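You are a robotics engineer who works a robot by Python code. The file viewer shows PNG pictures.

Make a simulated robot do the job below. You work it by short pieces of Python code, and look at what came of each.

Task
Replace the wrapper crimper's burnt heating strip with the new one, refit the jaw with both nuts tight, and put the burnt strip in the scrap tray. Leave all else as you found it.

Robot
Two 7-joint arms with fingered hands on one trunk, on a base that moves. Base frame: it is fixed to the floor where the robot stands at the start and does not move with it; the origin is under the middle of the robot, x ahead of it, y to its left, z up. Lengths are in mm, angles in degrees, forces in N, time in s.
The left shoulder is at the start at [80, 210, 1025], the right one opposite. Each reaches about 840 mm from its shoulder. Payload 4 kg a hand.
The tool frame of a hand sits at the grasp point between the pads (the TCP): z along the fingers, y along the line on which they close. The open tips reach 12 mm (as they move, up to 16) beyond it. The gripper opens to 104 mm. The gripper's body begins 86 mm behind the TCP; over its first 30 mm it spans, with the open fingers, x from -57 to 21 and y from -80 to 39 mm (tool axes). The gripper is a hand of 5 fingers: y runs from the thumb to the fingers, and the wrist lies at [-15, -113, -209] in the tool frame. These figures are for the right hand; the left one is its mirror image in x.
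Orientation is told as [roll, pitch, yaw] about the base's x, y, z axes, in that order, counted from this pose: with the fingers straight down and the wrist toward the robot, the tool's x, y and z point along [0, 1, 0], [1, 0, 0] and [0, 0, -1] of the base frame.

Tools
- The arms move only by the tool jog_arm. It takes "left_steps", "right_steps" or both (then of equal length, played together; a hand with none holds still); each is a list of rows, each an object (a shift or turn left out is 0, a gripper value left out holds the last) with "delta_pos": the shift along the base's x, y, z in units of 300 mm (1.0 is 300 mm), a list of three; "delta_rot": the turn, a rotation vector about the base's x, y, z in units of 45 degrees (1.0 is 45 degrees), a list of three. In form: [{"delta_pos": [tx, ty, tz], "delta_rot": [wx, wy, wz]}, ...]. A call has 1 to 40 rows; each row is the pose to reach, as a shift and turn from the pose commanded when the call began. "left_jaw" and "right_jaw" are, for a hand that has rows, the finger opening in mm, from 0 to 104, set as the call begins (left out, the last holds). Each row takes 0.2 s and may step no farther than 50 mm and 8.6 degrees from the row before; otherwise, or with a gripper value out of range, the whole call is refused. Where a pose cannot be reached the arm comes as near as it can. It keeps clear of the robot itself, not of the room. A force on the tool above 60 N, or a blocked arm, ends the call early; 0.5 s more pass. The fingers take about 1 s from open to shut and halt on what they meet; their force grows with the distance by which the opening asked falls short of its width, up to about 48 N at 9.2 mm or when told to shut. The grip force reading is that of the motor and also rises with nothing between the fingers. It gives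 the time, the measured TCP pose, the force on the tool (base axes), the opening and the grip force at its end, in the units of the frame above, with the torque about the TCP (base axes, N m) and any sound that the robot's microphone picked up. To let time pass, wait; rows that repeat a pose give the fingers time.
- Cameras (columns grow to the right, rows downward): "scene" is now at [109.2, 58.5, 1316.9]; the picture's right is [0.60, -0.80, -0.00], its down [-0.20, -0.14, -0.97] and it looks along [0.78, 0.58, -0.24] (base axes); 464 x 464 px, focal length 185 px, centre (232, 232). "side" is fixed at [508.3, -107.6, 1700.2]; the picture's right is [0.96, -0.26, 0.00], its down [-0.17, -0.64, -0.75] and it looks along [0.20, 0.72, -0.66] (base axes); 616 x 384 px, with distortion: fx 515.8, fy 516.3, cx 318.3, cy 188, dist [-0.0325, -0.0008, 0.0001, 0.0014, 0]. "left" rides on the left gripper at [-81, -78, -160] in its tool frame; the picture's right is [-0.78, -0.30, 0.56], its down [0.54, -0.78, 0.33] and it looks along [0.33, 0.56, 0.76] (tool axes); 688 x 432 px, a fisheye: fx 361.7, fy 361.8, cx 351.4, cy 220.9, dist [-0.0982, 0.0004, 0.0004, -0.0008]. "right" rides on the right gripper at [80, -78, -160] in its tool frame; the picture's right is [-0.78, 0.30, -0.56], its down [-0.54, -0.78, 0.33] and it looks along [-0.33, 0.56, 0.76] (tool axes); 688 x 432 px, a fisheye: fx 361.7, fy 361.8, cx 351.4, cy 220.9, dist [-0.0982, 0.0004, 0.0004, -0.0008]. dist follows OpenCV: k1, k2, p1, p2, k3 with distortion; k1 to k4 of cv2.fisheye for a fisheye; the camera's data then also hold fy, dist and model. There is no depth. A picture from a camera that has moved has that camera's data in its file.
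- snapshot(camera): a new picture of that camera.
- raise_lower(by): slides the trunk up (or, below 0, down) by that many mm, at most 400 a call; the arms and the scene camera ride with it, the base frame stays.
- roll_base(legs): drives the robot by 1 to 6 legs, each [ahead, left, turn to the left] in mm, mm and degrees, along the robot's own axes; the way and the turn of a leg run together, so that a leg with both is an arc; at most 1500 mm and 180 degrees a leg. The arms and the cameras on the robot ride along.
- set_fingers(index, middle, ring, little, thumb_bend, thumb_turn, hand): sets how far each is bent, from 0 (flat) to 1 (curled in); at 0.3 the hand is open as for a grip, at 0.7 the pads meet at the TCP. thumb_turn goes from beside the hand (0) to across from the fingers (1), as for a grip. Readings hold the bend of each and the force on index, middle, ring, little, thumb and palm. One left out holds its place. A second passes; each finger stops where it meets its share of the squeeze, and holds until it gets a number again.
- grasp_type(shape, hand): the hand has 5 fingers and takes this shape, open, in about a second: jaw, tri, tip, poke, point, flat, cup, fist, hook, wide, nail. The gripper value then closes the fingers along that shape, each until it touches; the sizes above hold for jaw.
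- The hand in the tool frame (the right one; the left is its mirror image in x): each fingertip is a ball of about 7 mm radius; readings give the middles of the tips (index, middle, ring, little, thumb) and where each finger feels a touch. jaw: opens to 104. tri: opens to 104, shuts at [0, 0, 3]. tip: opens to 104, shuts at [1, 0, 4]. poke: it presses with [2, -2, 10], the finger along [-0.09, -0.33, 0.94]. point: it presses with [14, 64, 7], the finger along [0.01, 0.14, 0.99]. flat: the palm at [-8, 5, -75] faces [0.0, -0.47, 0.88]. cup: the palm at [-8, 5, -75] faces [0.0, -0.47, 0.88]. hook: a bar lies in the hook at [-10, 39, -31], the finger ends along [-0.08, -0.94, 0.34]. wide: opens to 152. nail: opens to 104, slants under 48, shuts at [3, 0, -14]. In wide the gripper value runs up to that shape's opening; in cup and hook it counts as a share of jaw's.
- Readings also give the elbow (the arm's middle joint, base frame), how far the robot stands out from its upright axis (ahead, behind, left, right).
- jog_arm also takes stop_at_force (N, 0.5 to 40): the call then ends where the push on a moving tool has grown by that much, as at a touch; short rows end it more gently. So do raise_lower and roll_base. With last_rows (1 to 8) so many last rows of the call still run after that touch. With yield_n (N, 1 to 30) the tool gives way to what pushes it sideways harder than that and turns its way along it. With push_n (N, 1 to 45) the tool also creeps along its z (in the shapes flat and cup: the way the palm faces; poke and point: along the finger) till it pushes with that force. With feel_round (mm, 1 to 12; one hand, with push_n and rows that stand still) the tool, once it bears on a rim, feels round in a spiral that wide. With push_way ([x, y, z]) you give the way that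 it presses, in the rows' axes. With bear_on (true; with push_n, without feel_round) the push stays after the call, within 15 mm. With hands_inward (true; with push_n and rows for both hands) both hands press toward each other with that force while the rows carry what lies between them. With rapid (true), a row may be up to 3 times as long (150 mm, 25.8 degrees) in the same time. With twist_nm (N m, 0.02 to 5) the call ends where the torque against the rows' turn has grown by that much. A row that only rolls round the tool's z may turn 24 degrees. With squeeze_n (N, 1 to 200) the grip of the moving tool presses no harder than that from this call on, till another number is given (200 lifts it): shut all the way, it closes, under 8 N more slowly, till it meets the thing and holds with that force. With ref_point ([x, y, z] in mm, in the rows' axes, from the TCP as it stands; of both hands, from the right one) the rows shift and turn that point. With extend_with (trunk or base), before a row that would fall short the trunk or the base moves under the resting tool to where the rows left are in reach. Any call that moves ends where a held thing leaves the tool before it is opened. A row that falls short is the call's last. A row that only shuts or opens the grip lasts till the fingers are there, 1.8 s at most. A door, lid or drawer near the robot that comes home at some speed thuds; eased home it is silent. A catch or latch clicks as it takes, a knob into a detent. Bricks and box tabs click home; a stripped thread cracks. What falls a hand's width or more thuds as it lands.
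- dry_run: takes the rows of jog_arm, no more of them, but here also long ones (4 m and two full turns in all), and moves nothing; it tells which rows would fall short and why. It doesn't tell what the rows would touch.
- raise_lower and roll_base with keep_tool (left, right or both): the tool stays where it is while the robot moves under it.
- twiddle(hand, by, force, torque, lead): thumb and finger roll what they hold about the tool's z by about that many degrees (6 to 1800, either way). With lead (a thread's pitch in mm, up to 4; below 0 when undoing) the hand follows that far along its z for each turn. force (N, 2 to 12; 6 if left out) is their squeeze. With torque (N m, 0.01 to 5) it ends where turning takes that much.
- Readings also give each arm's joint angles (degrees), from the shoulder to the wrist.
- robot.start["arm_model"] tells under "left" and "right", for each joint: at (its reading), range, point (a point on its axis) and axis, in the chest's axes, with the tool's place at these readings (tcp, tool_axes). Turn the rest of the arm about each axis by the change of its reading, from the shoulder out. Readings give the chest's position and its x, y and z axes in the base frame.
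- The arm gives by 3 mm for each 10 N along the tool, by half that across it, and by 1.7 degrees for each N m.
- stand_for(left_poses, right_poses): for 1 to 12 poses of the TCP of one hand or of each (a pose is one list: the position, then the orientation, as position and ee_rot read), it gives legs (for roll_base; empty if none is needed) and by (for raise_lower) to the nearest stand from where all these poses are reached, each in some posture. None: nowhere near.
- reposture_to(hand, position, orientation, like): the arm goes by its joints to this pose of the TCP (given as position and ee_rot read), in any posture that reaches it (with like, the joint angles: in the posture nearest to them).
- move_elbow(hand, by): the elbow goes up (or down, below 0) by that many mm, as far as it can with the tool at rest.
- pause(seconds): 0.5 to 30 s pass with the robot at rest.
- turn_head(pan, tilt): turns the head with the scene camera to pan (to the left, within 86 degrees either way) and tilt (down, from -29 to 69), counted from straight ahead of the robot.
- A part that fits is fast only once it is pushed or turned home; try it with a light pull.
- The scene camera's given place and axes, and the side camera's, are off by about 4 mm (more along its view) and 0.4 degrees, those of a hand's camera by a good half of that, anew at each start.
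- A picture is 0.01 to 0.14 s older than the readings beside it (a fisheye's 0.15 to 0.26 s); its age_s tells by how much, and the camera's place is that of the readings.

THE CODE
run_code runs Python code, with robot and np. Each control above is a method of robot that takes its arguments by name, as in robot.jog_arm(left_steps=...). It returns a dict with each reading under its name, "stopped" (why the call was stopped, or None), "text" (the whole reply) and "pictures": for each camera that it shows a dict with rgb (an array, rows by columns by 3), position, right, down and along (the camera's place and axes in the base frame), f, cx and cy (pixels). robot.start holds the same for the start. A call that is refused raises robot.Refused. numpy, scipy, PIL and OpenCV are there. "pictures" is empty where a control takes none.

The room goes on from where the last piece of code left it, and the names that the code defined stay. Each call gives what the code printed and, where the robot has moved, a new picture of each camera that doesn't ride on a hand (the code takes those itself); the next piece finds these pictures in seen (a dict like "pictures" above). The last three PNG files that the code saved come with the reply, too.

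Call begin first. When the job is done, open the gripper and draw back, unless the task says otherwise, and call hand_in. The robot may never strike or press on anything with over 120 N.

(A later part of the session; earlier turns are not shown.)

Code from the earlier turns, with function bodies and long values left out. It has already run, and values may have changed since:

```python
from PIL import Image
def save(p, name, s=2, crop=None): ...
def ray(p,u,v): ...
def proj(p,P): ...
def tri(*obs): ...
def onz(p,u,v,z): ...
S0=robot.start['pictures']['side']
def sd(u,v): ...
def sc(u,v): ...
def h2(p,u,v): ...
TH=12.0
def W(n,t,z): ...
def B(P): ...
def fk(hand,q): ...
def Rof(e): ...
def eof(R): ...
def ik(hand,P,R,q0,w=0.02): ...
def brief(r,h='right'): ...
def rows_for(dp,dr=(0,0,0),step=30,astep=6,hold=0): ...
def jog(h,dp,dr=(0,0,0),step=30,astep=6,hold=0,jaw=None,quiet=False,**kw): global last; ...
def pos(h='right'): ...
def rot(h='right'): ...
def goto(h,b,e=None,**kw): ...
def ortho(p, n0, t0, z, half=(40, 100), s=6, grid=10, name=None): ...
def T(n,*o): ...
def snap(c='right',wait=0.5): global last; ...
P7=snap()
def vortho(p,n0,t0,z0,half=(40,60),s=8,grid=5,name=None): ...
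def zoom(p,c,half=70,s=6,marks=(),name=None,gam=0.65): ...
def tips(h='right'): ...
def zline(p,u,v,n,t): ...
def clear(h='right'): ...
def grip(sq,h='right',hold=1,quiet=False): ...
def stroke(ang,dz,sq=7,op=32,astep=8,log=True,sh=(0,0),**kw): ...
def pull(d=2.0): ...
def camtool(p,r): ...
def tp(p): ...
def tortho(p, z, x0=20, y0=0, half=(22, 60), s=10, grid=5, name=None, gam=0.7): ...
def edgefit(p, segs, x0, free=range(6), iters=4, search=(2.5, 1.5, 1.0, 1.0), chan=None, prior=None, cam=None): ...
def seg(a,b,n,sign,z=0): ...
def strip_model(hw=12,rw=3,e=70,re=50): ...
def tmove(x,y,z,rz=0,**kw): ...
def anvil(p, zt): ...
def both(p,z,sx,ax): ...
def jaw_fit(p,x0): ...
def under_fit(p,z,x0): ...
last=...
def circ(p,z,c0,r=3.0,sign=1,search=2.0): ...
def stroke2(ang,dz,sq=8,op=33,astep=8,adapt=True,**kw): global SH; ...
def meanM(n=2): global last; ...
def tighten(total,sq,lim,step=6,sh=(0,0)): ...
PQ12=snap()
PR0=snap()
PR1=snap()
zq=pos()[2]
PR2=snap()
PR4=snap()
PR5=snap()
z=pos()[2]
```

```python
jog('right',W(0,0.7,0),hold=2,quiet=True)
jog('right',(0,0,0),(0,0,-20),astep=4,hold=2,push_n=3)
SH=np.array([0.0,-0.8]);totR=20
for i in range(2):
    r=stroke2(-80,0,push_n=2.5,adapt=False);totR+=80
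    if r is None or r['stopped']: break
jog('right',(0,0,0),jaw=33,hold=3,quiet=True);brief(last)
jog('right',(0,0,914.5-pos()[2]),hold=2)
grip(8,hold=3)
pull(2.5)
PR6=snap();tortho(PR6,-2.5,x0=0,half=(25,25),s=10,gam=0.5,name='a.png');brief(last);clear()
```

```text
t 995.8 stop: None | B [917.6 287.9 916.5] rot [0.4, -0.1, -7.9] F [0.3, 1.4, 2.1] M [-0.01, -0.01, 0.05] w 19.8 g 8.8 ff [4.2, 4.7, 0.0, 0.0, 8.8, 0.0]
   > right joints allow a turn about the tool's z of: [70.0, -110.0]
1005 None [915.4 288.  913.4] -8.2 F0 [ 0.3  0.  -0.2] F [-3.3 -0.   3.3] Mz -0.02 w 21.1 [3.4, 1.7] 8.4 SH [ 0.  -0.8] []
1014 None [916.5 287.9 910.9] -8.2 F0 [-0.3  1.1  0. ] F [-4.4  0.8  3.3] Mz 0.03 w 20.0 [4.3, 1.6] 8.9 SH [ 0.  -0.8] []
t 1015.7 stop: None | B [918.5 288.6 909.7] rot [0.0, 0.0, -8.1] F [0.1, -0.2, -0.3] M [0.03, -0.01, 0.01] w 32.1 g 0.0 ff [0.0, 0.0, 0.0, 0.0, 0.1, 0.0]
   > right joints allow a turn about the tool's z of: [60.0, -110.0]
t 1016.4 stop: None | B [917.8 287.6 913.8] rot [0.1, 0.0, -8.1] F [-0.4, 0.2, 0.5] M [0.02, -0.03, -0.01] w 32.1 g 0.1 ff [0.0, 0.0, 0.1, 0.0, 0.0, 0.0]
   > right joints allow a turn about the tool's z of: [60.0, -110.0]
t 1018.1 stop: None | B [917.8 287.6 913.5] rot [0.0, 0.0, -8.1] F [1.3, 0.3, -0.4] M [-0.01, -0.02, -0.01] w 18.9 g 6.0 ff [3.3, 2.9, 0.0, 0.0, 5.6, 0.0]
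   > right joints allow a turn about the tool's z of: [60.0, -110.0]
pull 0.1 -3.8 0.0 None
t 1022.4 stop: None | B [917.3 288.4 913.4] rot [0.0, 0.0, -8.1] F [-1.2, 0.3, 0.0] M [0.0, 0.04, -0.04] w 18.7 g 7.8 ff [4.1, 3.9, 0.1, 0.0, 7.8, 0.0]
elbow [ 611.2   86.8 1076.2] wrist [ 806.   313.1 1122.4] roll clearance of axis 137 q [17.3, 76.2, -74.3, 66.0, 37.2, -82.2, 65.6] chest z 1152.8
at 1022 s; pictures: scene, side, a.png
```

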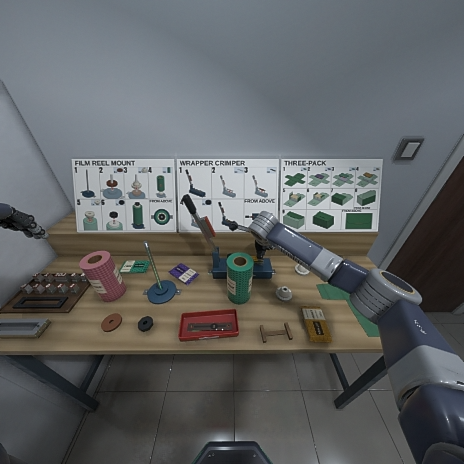

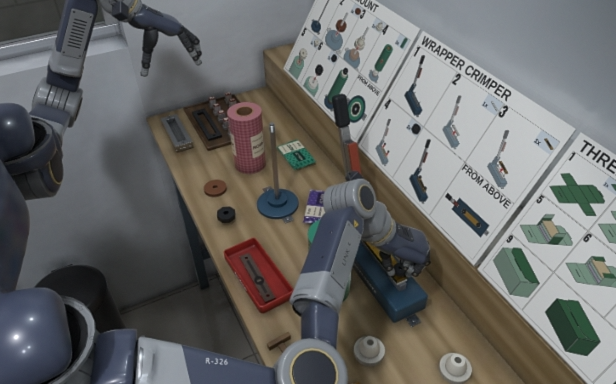

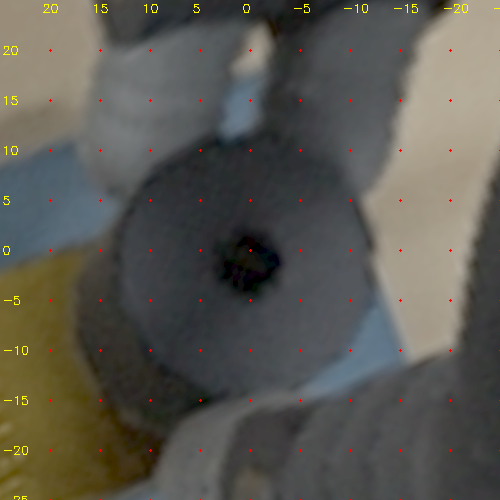

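```python
jog('right',W(-1.0,0,0),hold=1,quiet=True)
SH=np.array([-1.2,-0.8])
for i in range(22):
    r=stroke2(-80,-0.11,adapt=False);totR+=80
    if r is None or r['stopped'] or r['right_moment'][2]>0.085: break
print(totR);clear()
PR7=snap();tortho(PR7,-1.5,x0=0,half=(25,25),s=10,gam=0.5,name='a.png');brief(last)
```

```text
1032 None [915.4 287.9 914.6] -7.8 F0 [ 1.4 -0.4  0.1] F [-1.7 -0.4  0.5] Mz 0.05 w 19.1 [3.6, 1.7] 5.5 SH [-1.2 -0.8] []
1041 None [917.  290.1 914. ] -8.1 F0 [1.  0.8 0.3] F [-0.   3.8  0.1] Mz 0.03 w 17.7 [5.9, 1.7] 8.0 SH [-1.2 -0.8] []
1049 None [915.1 288.6 912.8] -8.0 F0 [-0.2 -0.1 -0.4] F [-4.7 -0.6 -0.1] Mz 0.04 w 19.6 [3.0, 1.9] 8.7 SH [-1.2 -0.8] []
1058 None [916.6 287.9 914.7] -7.8 F0 [ 0.4  0.  -0.1] F [-2.1  0.7 -0.2] Mz 0.06 w 18.8 [3.8, 2.7] 8.7 SH [-1.2 -0.8] []
1067 None [915.7 288.3 914.2] -8.1 F0 [ 1.2 -0.7  0.4] F [-0.9  0.6  0.1] Mz 0.0 w 18.2 [5.0, 1.8] 7.0 SH [-1.2 -0.8] []
1076 None [915.6 289.9 914.4] -8.2 F0 [ 0.7  2.8 -0.6] F [-0.8  3.8  0.6] Mz 0.0 w 17.4 [6.1, 2.4] 8.8 SH [-1.2 -0.8] []
1084 None [915.8 288.7 914.8] -8.2 F0 [ 1.  -2.4 -0.1] F [-3.3 -0.3  0. ] Mz 0.03 w 19.5 [3.4, 1.9] 8.4 SH [-1.2 -0.8] []
1092 None [916.5 289.1 914.1] -8.2 F0 [0.5 0.6 0.8] F [-1.5  0.5  0.2] Mz 0.02 w 19.8 [4.3, 2.4] 7.7 SH [-1.2 -0.8] []
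1101 None [915.6 288.9 912.9] -8.3 F0 [ 0.3 -0.7  0.4] F [-3.  -0.2 -0.3] Mz 0.06 w 19.6 [3.0, 2.5] 8.3 SH [-1.2 -0.8] []
1109 None [916.7 288.8 913.2] -8.1 F0 [-0.2 -0.3  0.7] F [-0.3  1.8 -0.1] Mz 0.02 w 18.0 [5.5, 1.7] 7.8 SH [-1.2 -0.8] []
1117 None [914.7 288.9 913.1] -8.1 F0 [-0.4 -0.2 -0.1] F [-3.6  0.3  1. ] Mz 0.03 w 19.1 [3.2, 1.2] 8.1 SH [-1.2 -0.8] []
1126 None [915.9 289.9 913.3] -8.1 F0 [ 0.1 -0.8  0. ] F [-0.9  2.9 -0.1] Mz 0.04 w 18.0 [3.7, 2.9] 8.0 SH [-1.2 -0.8] []
1135 None [916.3 287.2 913.5] -8.1 F0 [0.4 0.3 0. ] F [-3.7 -0.3  0. ] Mz 0.06 w 18.3 [3.7, 2.2] 9.1 SH [-1.2 -0.8] []
1144 None [915.  289.6 913.9] -8.0 F0 [-0.3  0.7 -0.1] F [-1.1  0.3 -0.1] Mz 0.02 w 20.2 [3.8, 2.2] 7.3 SH [-1.2 -0.8] []
1152 None [916.8 288.3 912.4] -7.9 F0 [1.5 1.5 0.5] F [-0.9  1.2 -0.8] Mz 0.05 w 20.6 [3.8, 1.0] 5.3 SH [-1.2 -0.8] []
1162 None [916.  289.4 913.2] -8.0 F0 [ 0.2  1.2 -0.2] F [-1.6  1.   0.8] Mz 0.01 w 18.5 [4.8, 1.9] 8.4 SH [-1.2 -0.8] []
1171 None [916.2 287.8 912.3] -7.8 F0 [-0.6  2.7  0. ] F [-1.8  0.6 -0.2] Mz 0.12 w 16.9 [5.7, 1.0] 8.4 SH [-1.2 -0.8] []
1540
elbow [ 614.4   74.7 1135.2] wrist [ 803.5  311.7 1120.7] roll clearance of axis 135 q [19.1, 87.0, -91.5, 66.8, 52.3, -74.3, 73.7] chest z 1150.5
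t 1171.5 stop: None | B [916.1 287.9 912.3] rot [0.2, -0.2, -7.7] F [-0.7, -0.7, 0.3] M [0.0, -0.03, 0.07] w 16.9 g 8.3 ff [5.6, 1.1, 0.0, 0.0, 8.5, 0.1]
at 1171 s; pictures: scene, side, a.png
```

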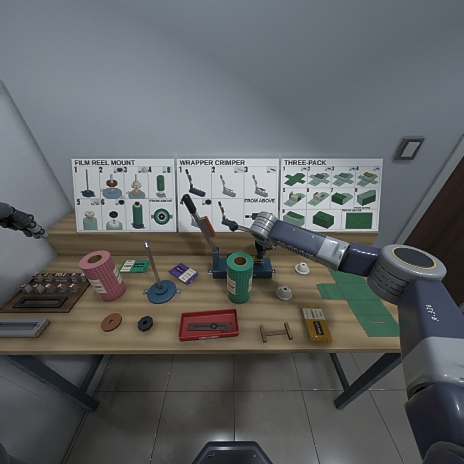

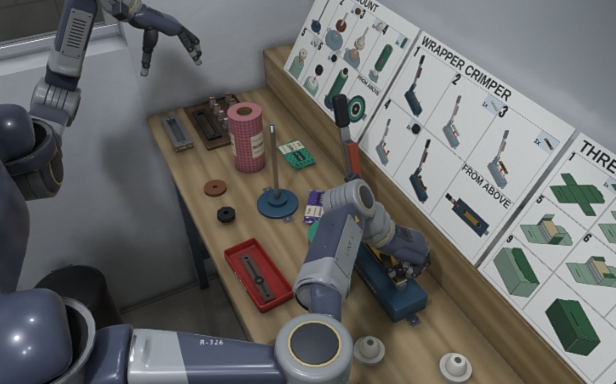

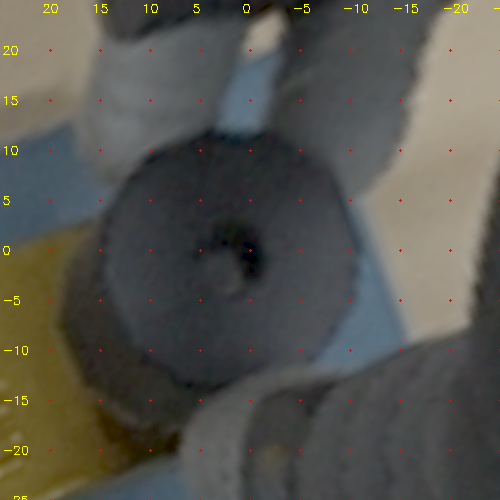

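```python
for k,sq in enumerate((18,24,24)):
    jog('right',(0,0,0),jaw=34,hold=3,quiet=True)
    yaw=last['right_ee_rot'][2]-TH
    goto('right',(917.6,289.2,911.5),(0,0,55),astep=8,hold=1,quiet=True)
    a=tighten(66,sq,0.265,sh=(-1.2,-0.8))
    if last['right_moment'][2]>0.265 or last['stopped']: break
PR8=snap();tortho(PR8,-1.5,x0=0,half=(25,25),s=10,gam=0.5,name='a.png');brief(last)
```

```text
grip 17.3 [9.3, 6.3, 0.1, 0.1, 14.0, 0.0] [0.  0.7 0.3]
6 None 61.8 Mz 0.05 F [ 0.6  0.2 -0.5] 17.7 [10.8, 6.7, 0.0, 0.0, 16.0, 0.1] []
12 None 55.4 Mz 0.06 F [-0.7  0.4  0.7] 17.3 [11.0, 6.2, 0.0, 0.0, 16.4, 0.0] []
18 None 49.6 Mz 0.06 F [1.5 0.2 0.4] 17.5 [12.2, 6.1, 0.0, 0.0, 17.0, 0.1] []
24 None 43.6 Mz 0.11 F [ 0.4  0.6 -0.8] 17.5 [12.0, 5.8, 0.0, 0.1, 16.8, 0.0] []
30 None 37.6 Mz 0.12 F [ 0.1 -1.8 -0.1] 17.5 [11.5, 5.7, 0.1, 0.0, 17.8, 0.1] []
36 None 31.3 Mz 0.15 F [-2.5 -1.9  0. ] 16.3 [10.8, 5.1, 0.0, 0.0, 18.4, 0.1] []
42 None 25.3 Mz 0.15 F [-1.2 -1.6  0.3] 16.3 [12.5, 5.5, 0.1, 0.0, 18.6, 0.0] []
48 None 19.5 Mz 0.15 F [-1.6 -2.3  0.1] 16.4 [12.4, 5.6, 0.0, 0.1, 18.7, 0.0] []
54 None 13.5 Mz 0.17 F [-1.3 -2.3 -1.5] 16.4 [12.4, 5.0, 0.0, 0.0, 18.3, 0.0] []
60 None 7.3 Mz 0.21 F [-1.7 -2.3  0.3] 16.4 [12.6, 5.1, 0.0, 0.0, 18.7, 0.0] []
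66 None 1.7 Mz 0.16 F [-1.5 -2.1 -0.4] 16.3 [12.4, 4.2, 0.1, 0.0, 18.6, 0.1] []
grip 17.5 [8.6, 7.9, 0.0, 0.0, 13.9, 0.1] [1.9 0.4 1.5]
6 None 61.0 Mz 0.05 F [1.  1.8 0.6] 16.9 [8.5, 8.8, 0.0, 0.0, 14.2, 0.0] []
12 None 55.1 Mz 0.05 F [-0.7  2.4  0.5] 15.8 [12.8, 9.8, 0.0, 0.1, 20.8, 0.1] []
18 None 49.4 Mz 0.16 F [-0.3  1.3 -0.5] 15.4 [12.6, 11.0, 0.0, 0.0, 21.2, 0.0] []
24 None 43.5 Mz 0.24 F [-0.7  1.9 -0.3] 15.9 [15.0, 11.8, 0.1, 0.0, 22.8, 0.0] []
30 None 37.3 Mz 0.28 F [-3.   0.3  0.5] 17.1 [15.4, 10.7, 0.0, 0.1, 23.5, 0.1] []
t 1204.5 stop: None | B [917.  289.9 910.4] rot [0.2, -0.3, 37.3] F [-2.4, 1.5, 0.8] M [-0.03, 0.0, 0.23] w 17.1 g 23.8 ff [15.3, 10.6, 0.1, 0.0, 23.5, 0.0]
at 1205 s; pictures: scene, side, a.png
```

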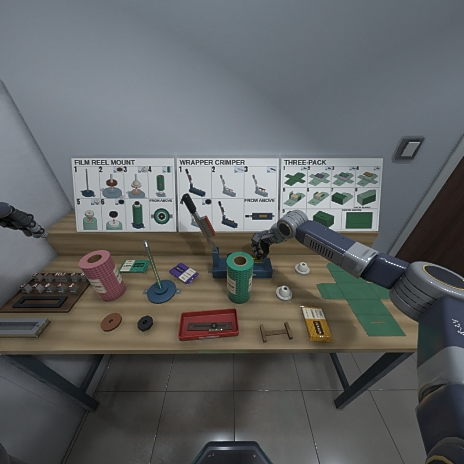

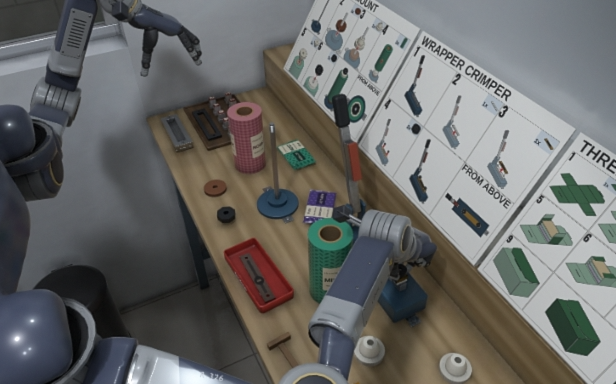

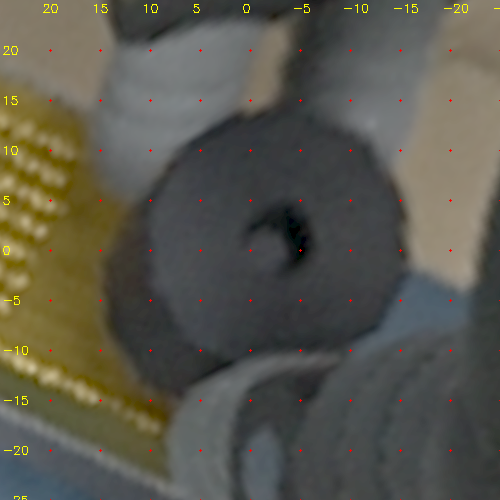

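```python
for i in range(3):
    jog('right',W(-0.2,0,0),(0,0,-6),astep=3,hold=5,quiet=True)
    m=(last['right_moment'][2]+meanM(2)*2)/3;print(round(m,3),last['stopped'],[l for l in last['text'].split('\n') if 'heard' in l])
    if m>0.27: break
jog('right',(0,0,0),jaw=40,hold=4)
jog('right',(0,0,35),step=10,stop_at_force=4)
goto('right',(912,260,975),(0,0,0),quiet=True)
PZ0=snap();save(PZ0,'a.png',2)
goto('right',(850,200,960),(0,0,0),quiet=True)
goto('right',(680,200,915),(0,0,0),quiet=True)
PZ1=snap();save(PZ1,'b.png',2)
Image.fromarray(np.vstack([np.hstack([vortho(p,902.5,300,895,half=(35,45),s=7) for p in (P7,PZ1)]),ortho(PZ0,918,347,909,half=(30,90),s=7)])).save('c.png')
```

```text
0.193 None []
0.243 None []
0.167 None []
t 1215.2 stop: None | B [916.6 287.4 909.9] rot [0.1, -0.1, 19.4] F [0.2, 0.6, -1.2] M [0.01, 0.0, 0.0] w 39.5 g 0.1 ff [0.1, 0.1, 0.1, 0.1, 0.0, 0.0]
   > right joints allow a turn about the tool's z of: [90.0, -80.0]
t 1217.0 stop: None | B [915.3 289.3 946.4] rot [0.1, 0.0, 18.8] F [0.3, 0.2, 0.3] M [-0.01, -0.01, 0.03] w 39.5 g 0.0 ff [0.0, 0.0, 0.0, 0.1, 0.1, 0.0]
   > right joints allow a turn about the tool's z of: [90.0, -80.0]
at 1221 s; pictures: scene, side, a.png, b.png, c.png
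```

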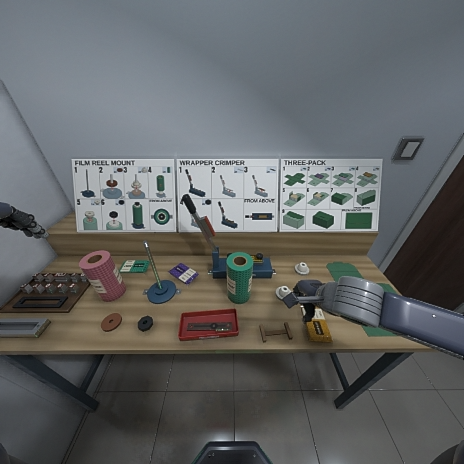

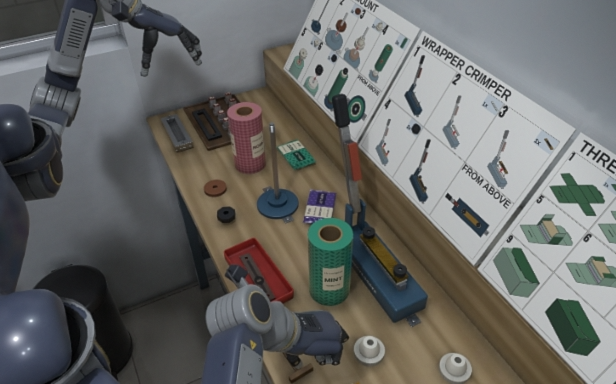

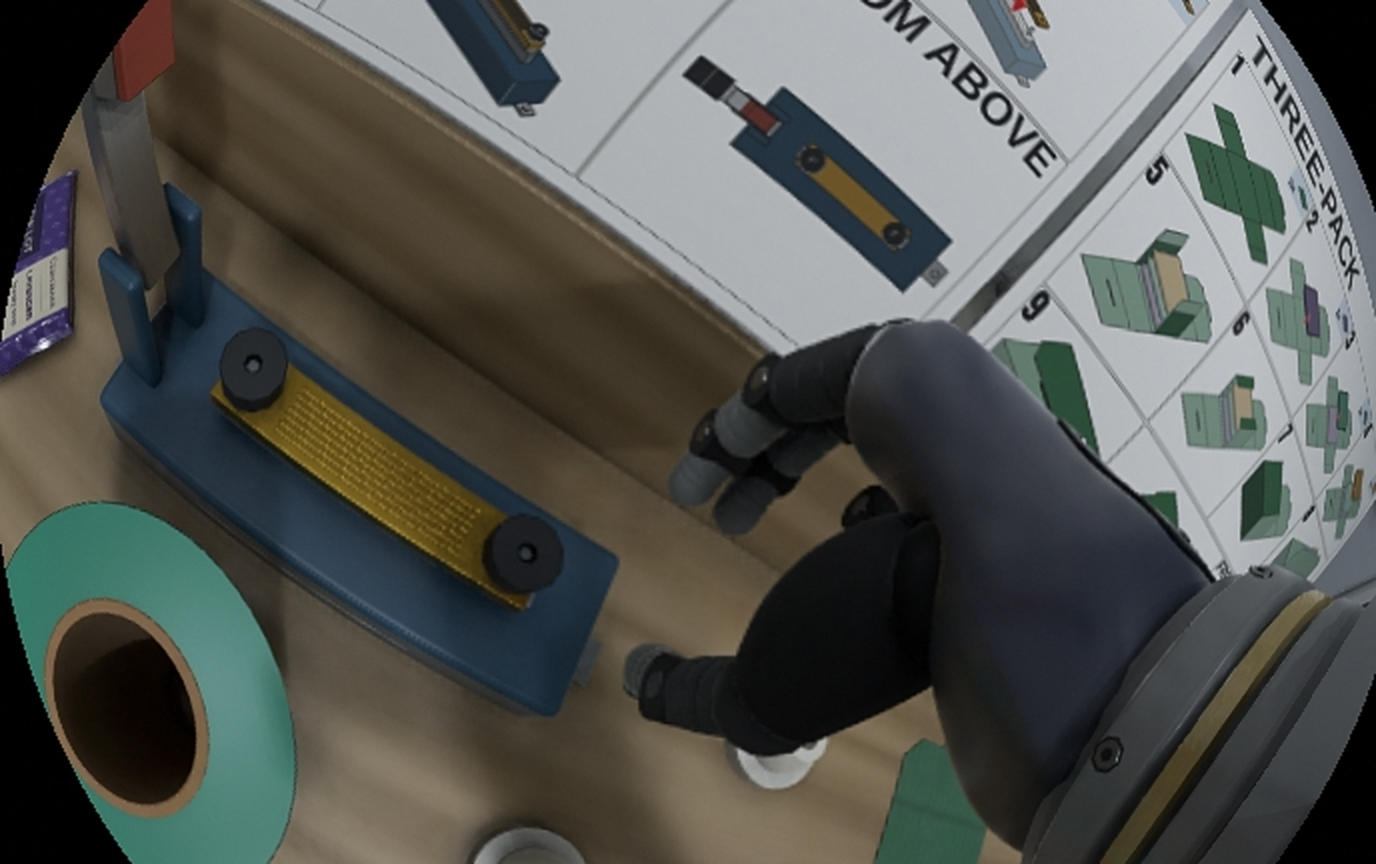

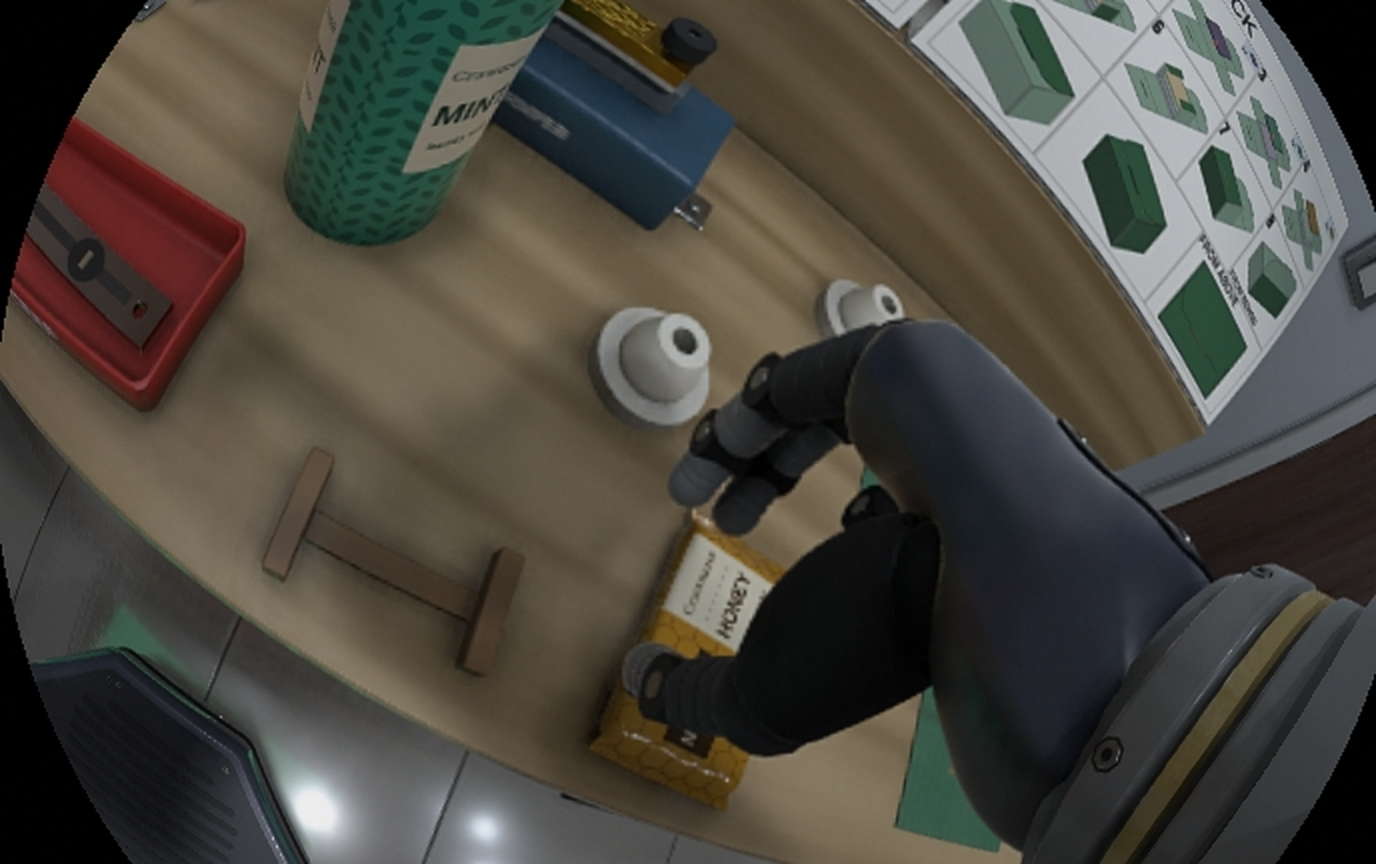

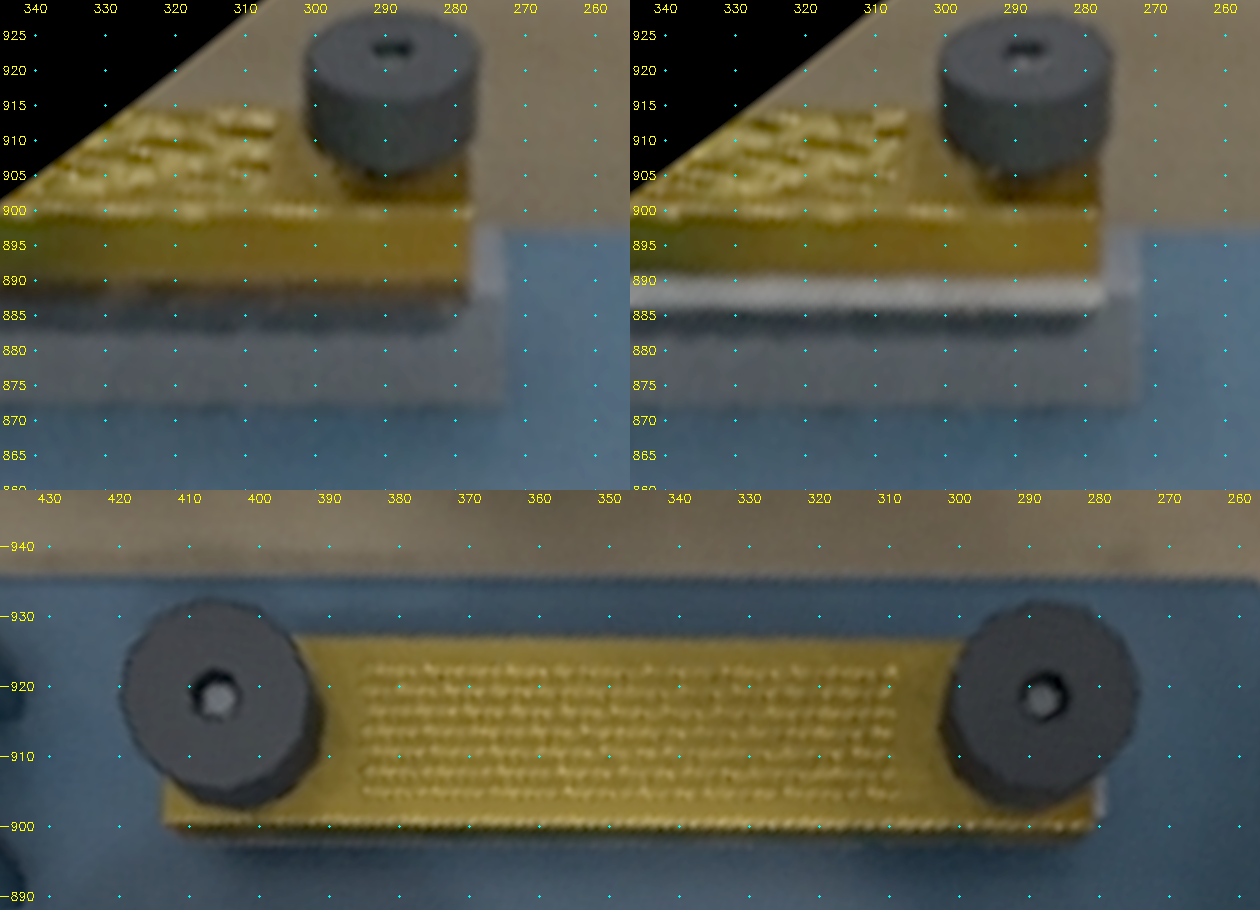

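```python
goto('right',(850,200,965),(0,0,0),quiet=True)
goto('right',(916.5,288.7,950),(0,0,0),quiet=True)
goto('right',(916.8,288.7,935),(0,0,30),hold=2,jaw=36,quiet=True)
goto('right',(916.8,288.7,911.5),(0,0,30),step=5,stop_at_force=3)
p=snap();tortho(p,-1.5,x0=0,half=(25,25),s=10,gam=0.5,name='a.png')
grip(24,hold=8)
for i in range(10):
    r=jog('right',(0,0,0),(0,0,-3),astep=3,hold=5,quiet=True)
    print(3*(i+1),r['stopped'],'Mz',r['right_moment'][2],B(r['right_force']),r['right_finger forces'],[l for l in r['text'].split('\n') if 'heard' in l])
    if r['right_moment'][2]>0.255: break
print([round(meanM(1),2) for i in range(4)])
```

```text
t 1227.5 stop: None | B [917.1 287.7 913.1] rot [-0.1, -0.3, 42.1] F [-1.7, -0.7, 0.2] M [0.03, 0.05, 0.01] w 35.9 g 0.1 ff [0.0, 0.1, 0.0, 0.1, 0.0, 0.0]
   > right joints allow a turn about the tool's z of: [110.0, -60.0]
t 1230.6 stop: None | B [917.1 287.9 912.7] rot [0.0, -0.2, 42.2] F [0.4, -0.6, 0.2] M [0.0, 0.02, 0.03] w 18.8 g 16.6 ff [10.3, 5.4, 0.0, 0.0, 15.3, 0.1]
   > right joints allow a turn about the tool's z of: [110.0, -60.0]
3 None Mz 0.08 [-0.1 -2.5  0.6] [13.6, 9.7, 0.1, 0.0, 21.8, 0.1] []
6 None Mz 0.14 [-0.4 -2.   0.6] [14.2, 8.1, 0.0, 0.0, 22.7, 0.1] []
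9 None Mz 0.16 [-1.7  1.   0.6] [14.6, 8.6, 0.0, 0.1, 22.1, 0.0] []
12 None Mz 0.25 [-1.3  2.1  0.5] [15.9, 9.9, 0.1, 0.0, 22.8, 0.0] []
15 None Mz 0.28 [-2.1  2.4 -0.3] [16.7, 10.1, 0.0, 0.0, 24.4, 0.0] []
[np.float64(0.27), np.float64(0.24), np.float64(0.25), np.float64(0.23)]
at 1239 s; pictures: scene, side, a.png
```

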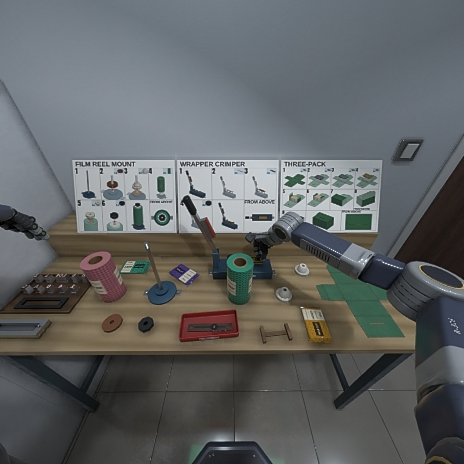

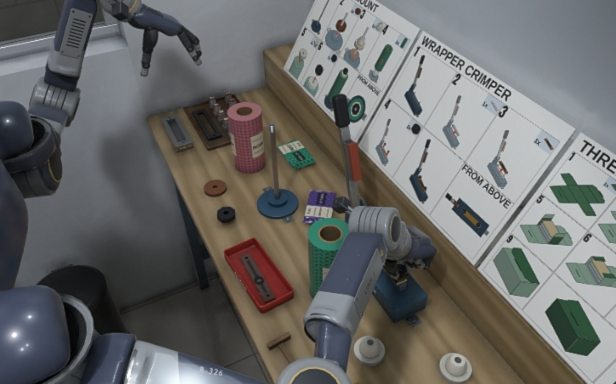

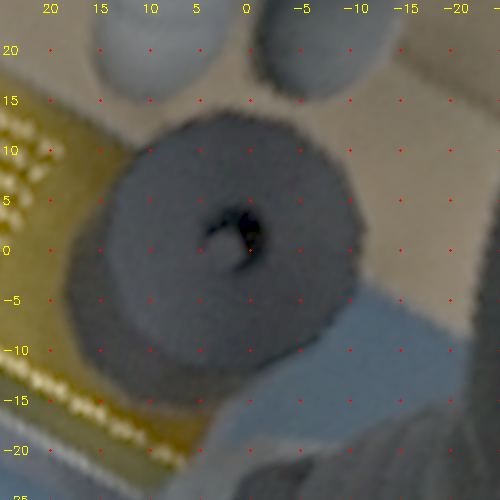

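```python
jog('right',(0,0,0),jaw=40,hold=4,squeeze_n=200)
jog('right',(0,0,50),step=10,stop_at_force=4)
goto('right',(880,200,1040),(0,0,0),quiet=True)
goto('right',(700,440,1090),(0,0,0),quiet=True) if False else None
goto('right',(690,190,1080),(0,0,0),quiet=True)
PZ2=snap();save(PZ2,'c.png',2)
goto('right',(680,20,1100),(0,0,0),quiet=True)
last=robot.grasp_type(shape='jaw',hand='right');jog('right',(0,0,0),jaw=104,hold=3)
last=robot.pause(seconds=2)
p=snap('side',0)
Image.fromarray(np.hstack([np.array(Image.fromarray(q['rgb']).crop((140,70,500,384)).resize((720,628),Image.LANCZOS)) for q in (S0,p)])).save('a.png')
p=snap('scene',0);save(p,'b.png',4,(0,170,400,370))
```

```text
t 1241.2 stop: None | B [917.2 287.1 912.8] rot [0.0, -0.1, 27.0] F [-0.2, 0.3, 0.3] M [-0.02, -0.01, 0.0] w 39.2 g 0.0 ff [0.1, 0.0, 0.1, 0.0, 0.1, 0.0]
   > right joints allow a turn about the tool's z of: [100.0, -70.0]
t 1243.6 stop: None | B [916.9 287.4 963.9] rot [0.0, -0.1, 27.0] F [-0.2, -0.3, -0.7] M [-0.01, 0.01, 0.03] w 39.2 g 0.1 ff [0.1, 0.1, 0.0, 0.0, 0.0, 0.0]
   > right joints allow a turn about the tool's z of: [100.0, -70.0]
t 1251.6 stop: None | B [ 678.3   21.5 1097.2] rot [-0.2, -0.1, 12.3] F [-0.2, 0.4, -0.2] M [-0.02, 0.0, -0.02] w 102.9 g 0.0 ff [0.0, 0.0, 0.0, 0.0, 0.0, 0.0]
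   > right joints allow a turn about the tool's z of: [40.0, -100.0]
at 1254 s; pictures: scene, side, c.png, a.png, b.png
```

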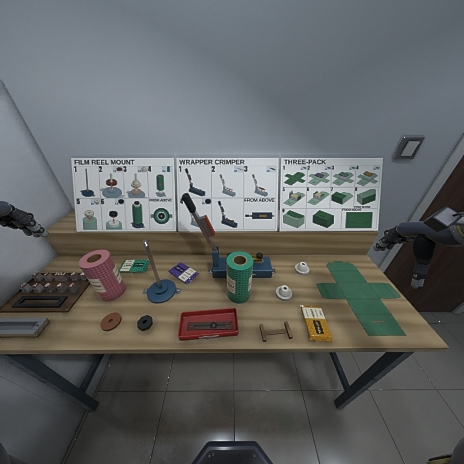

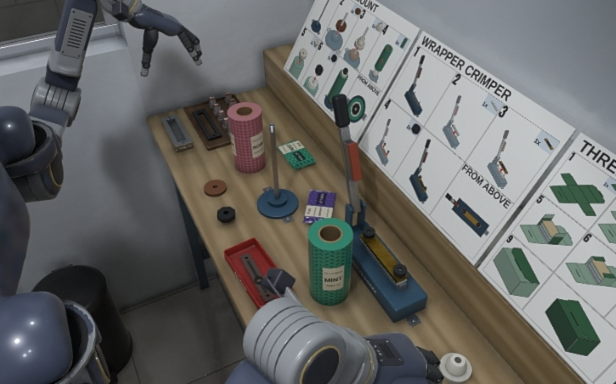

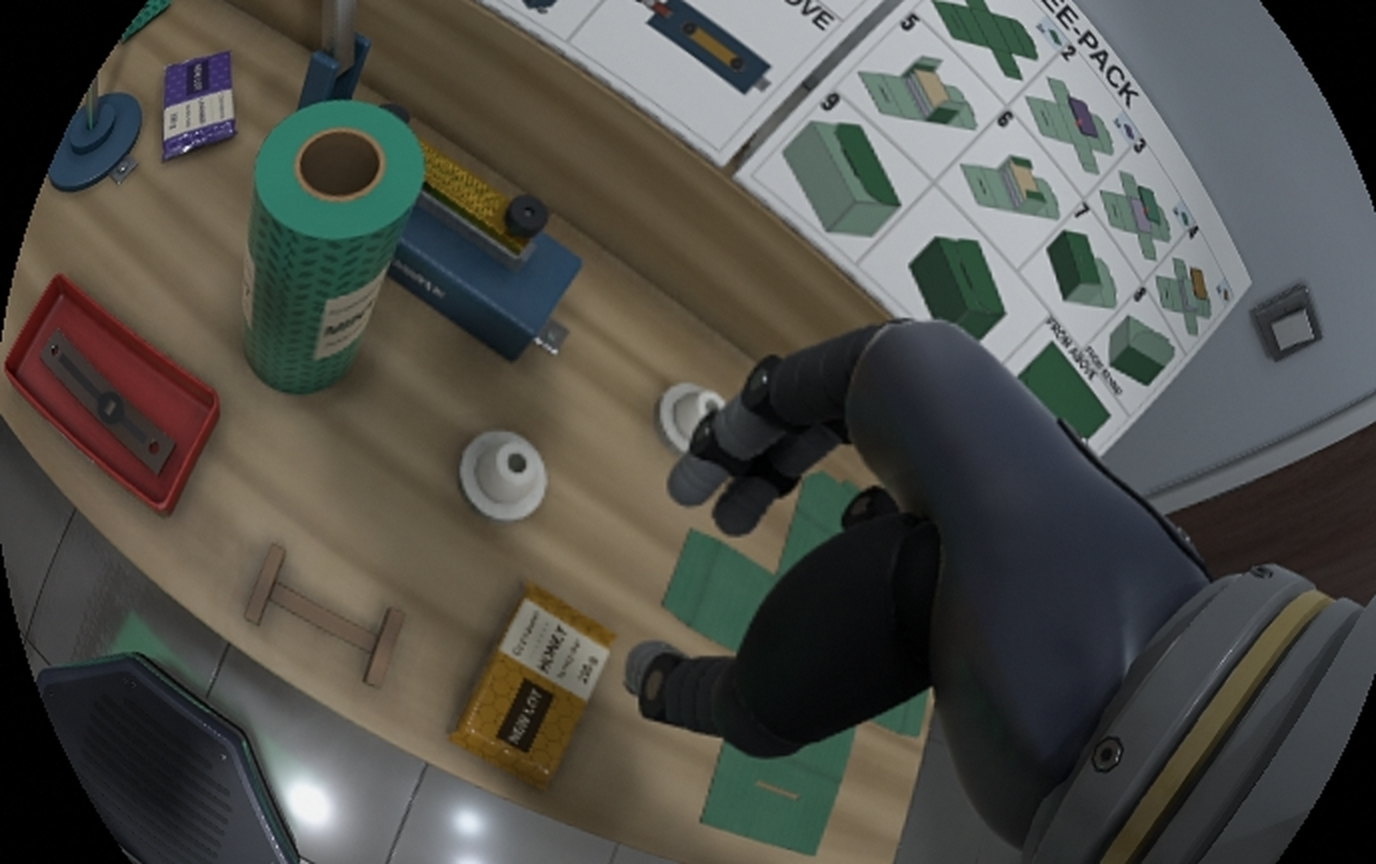

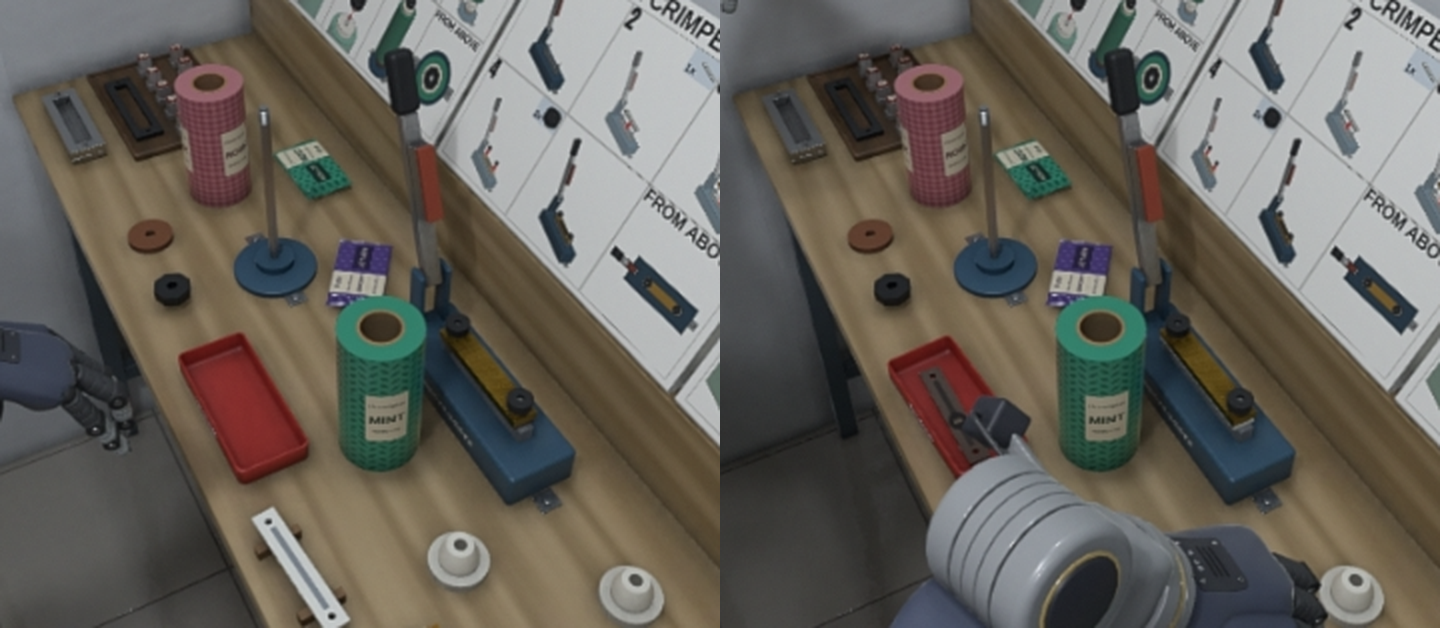

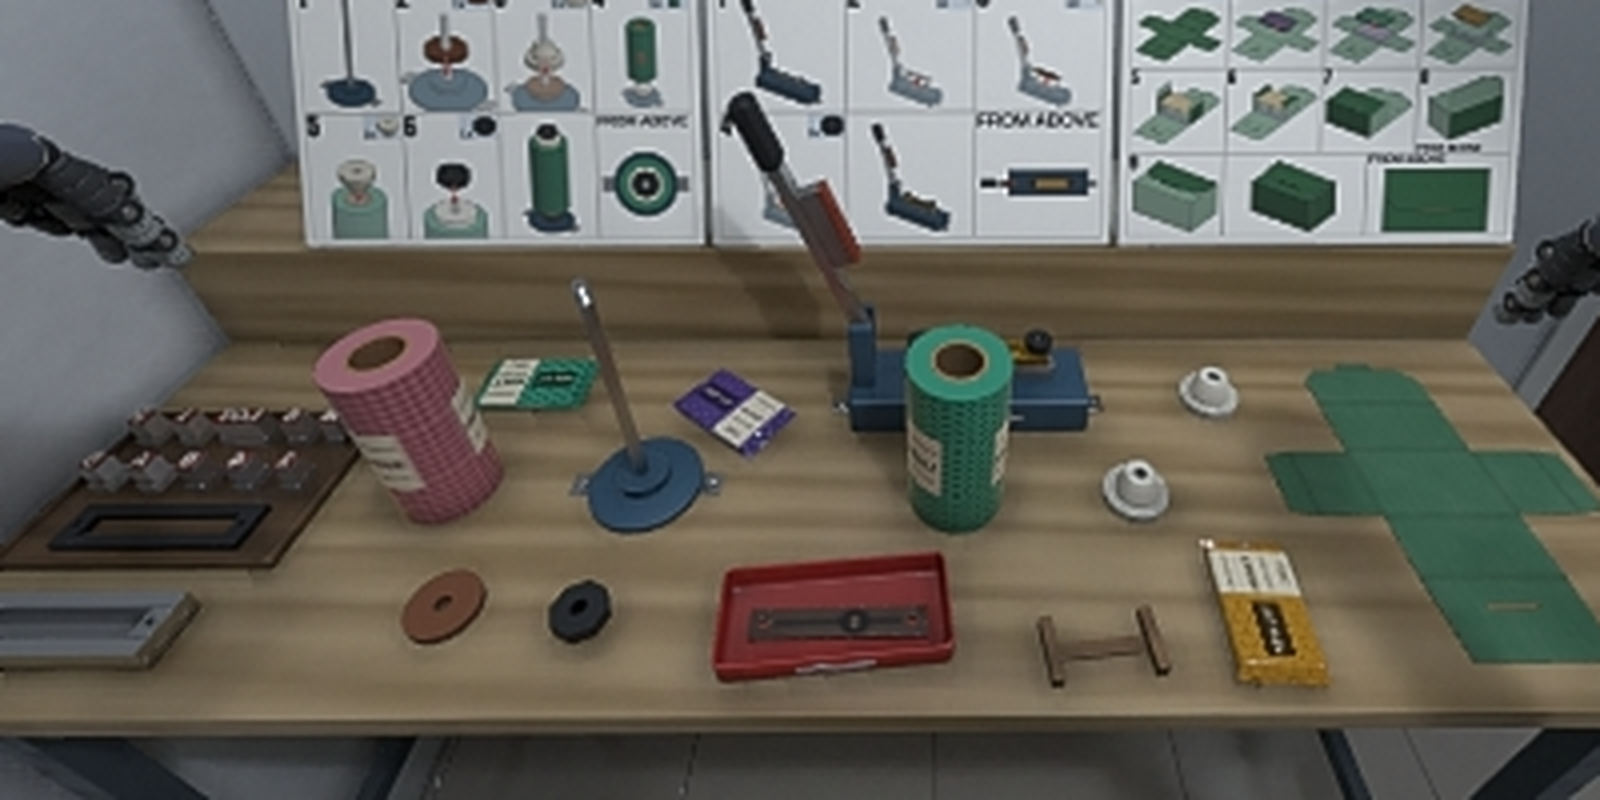

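Request:
hand_in()

```text
Handed in.
```

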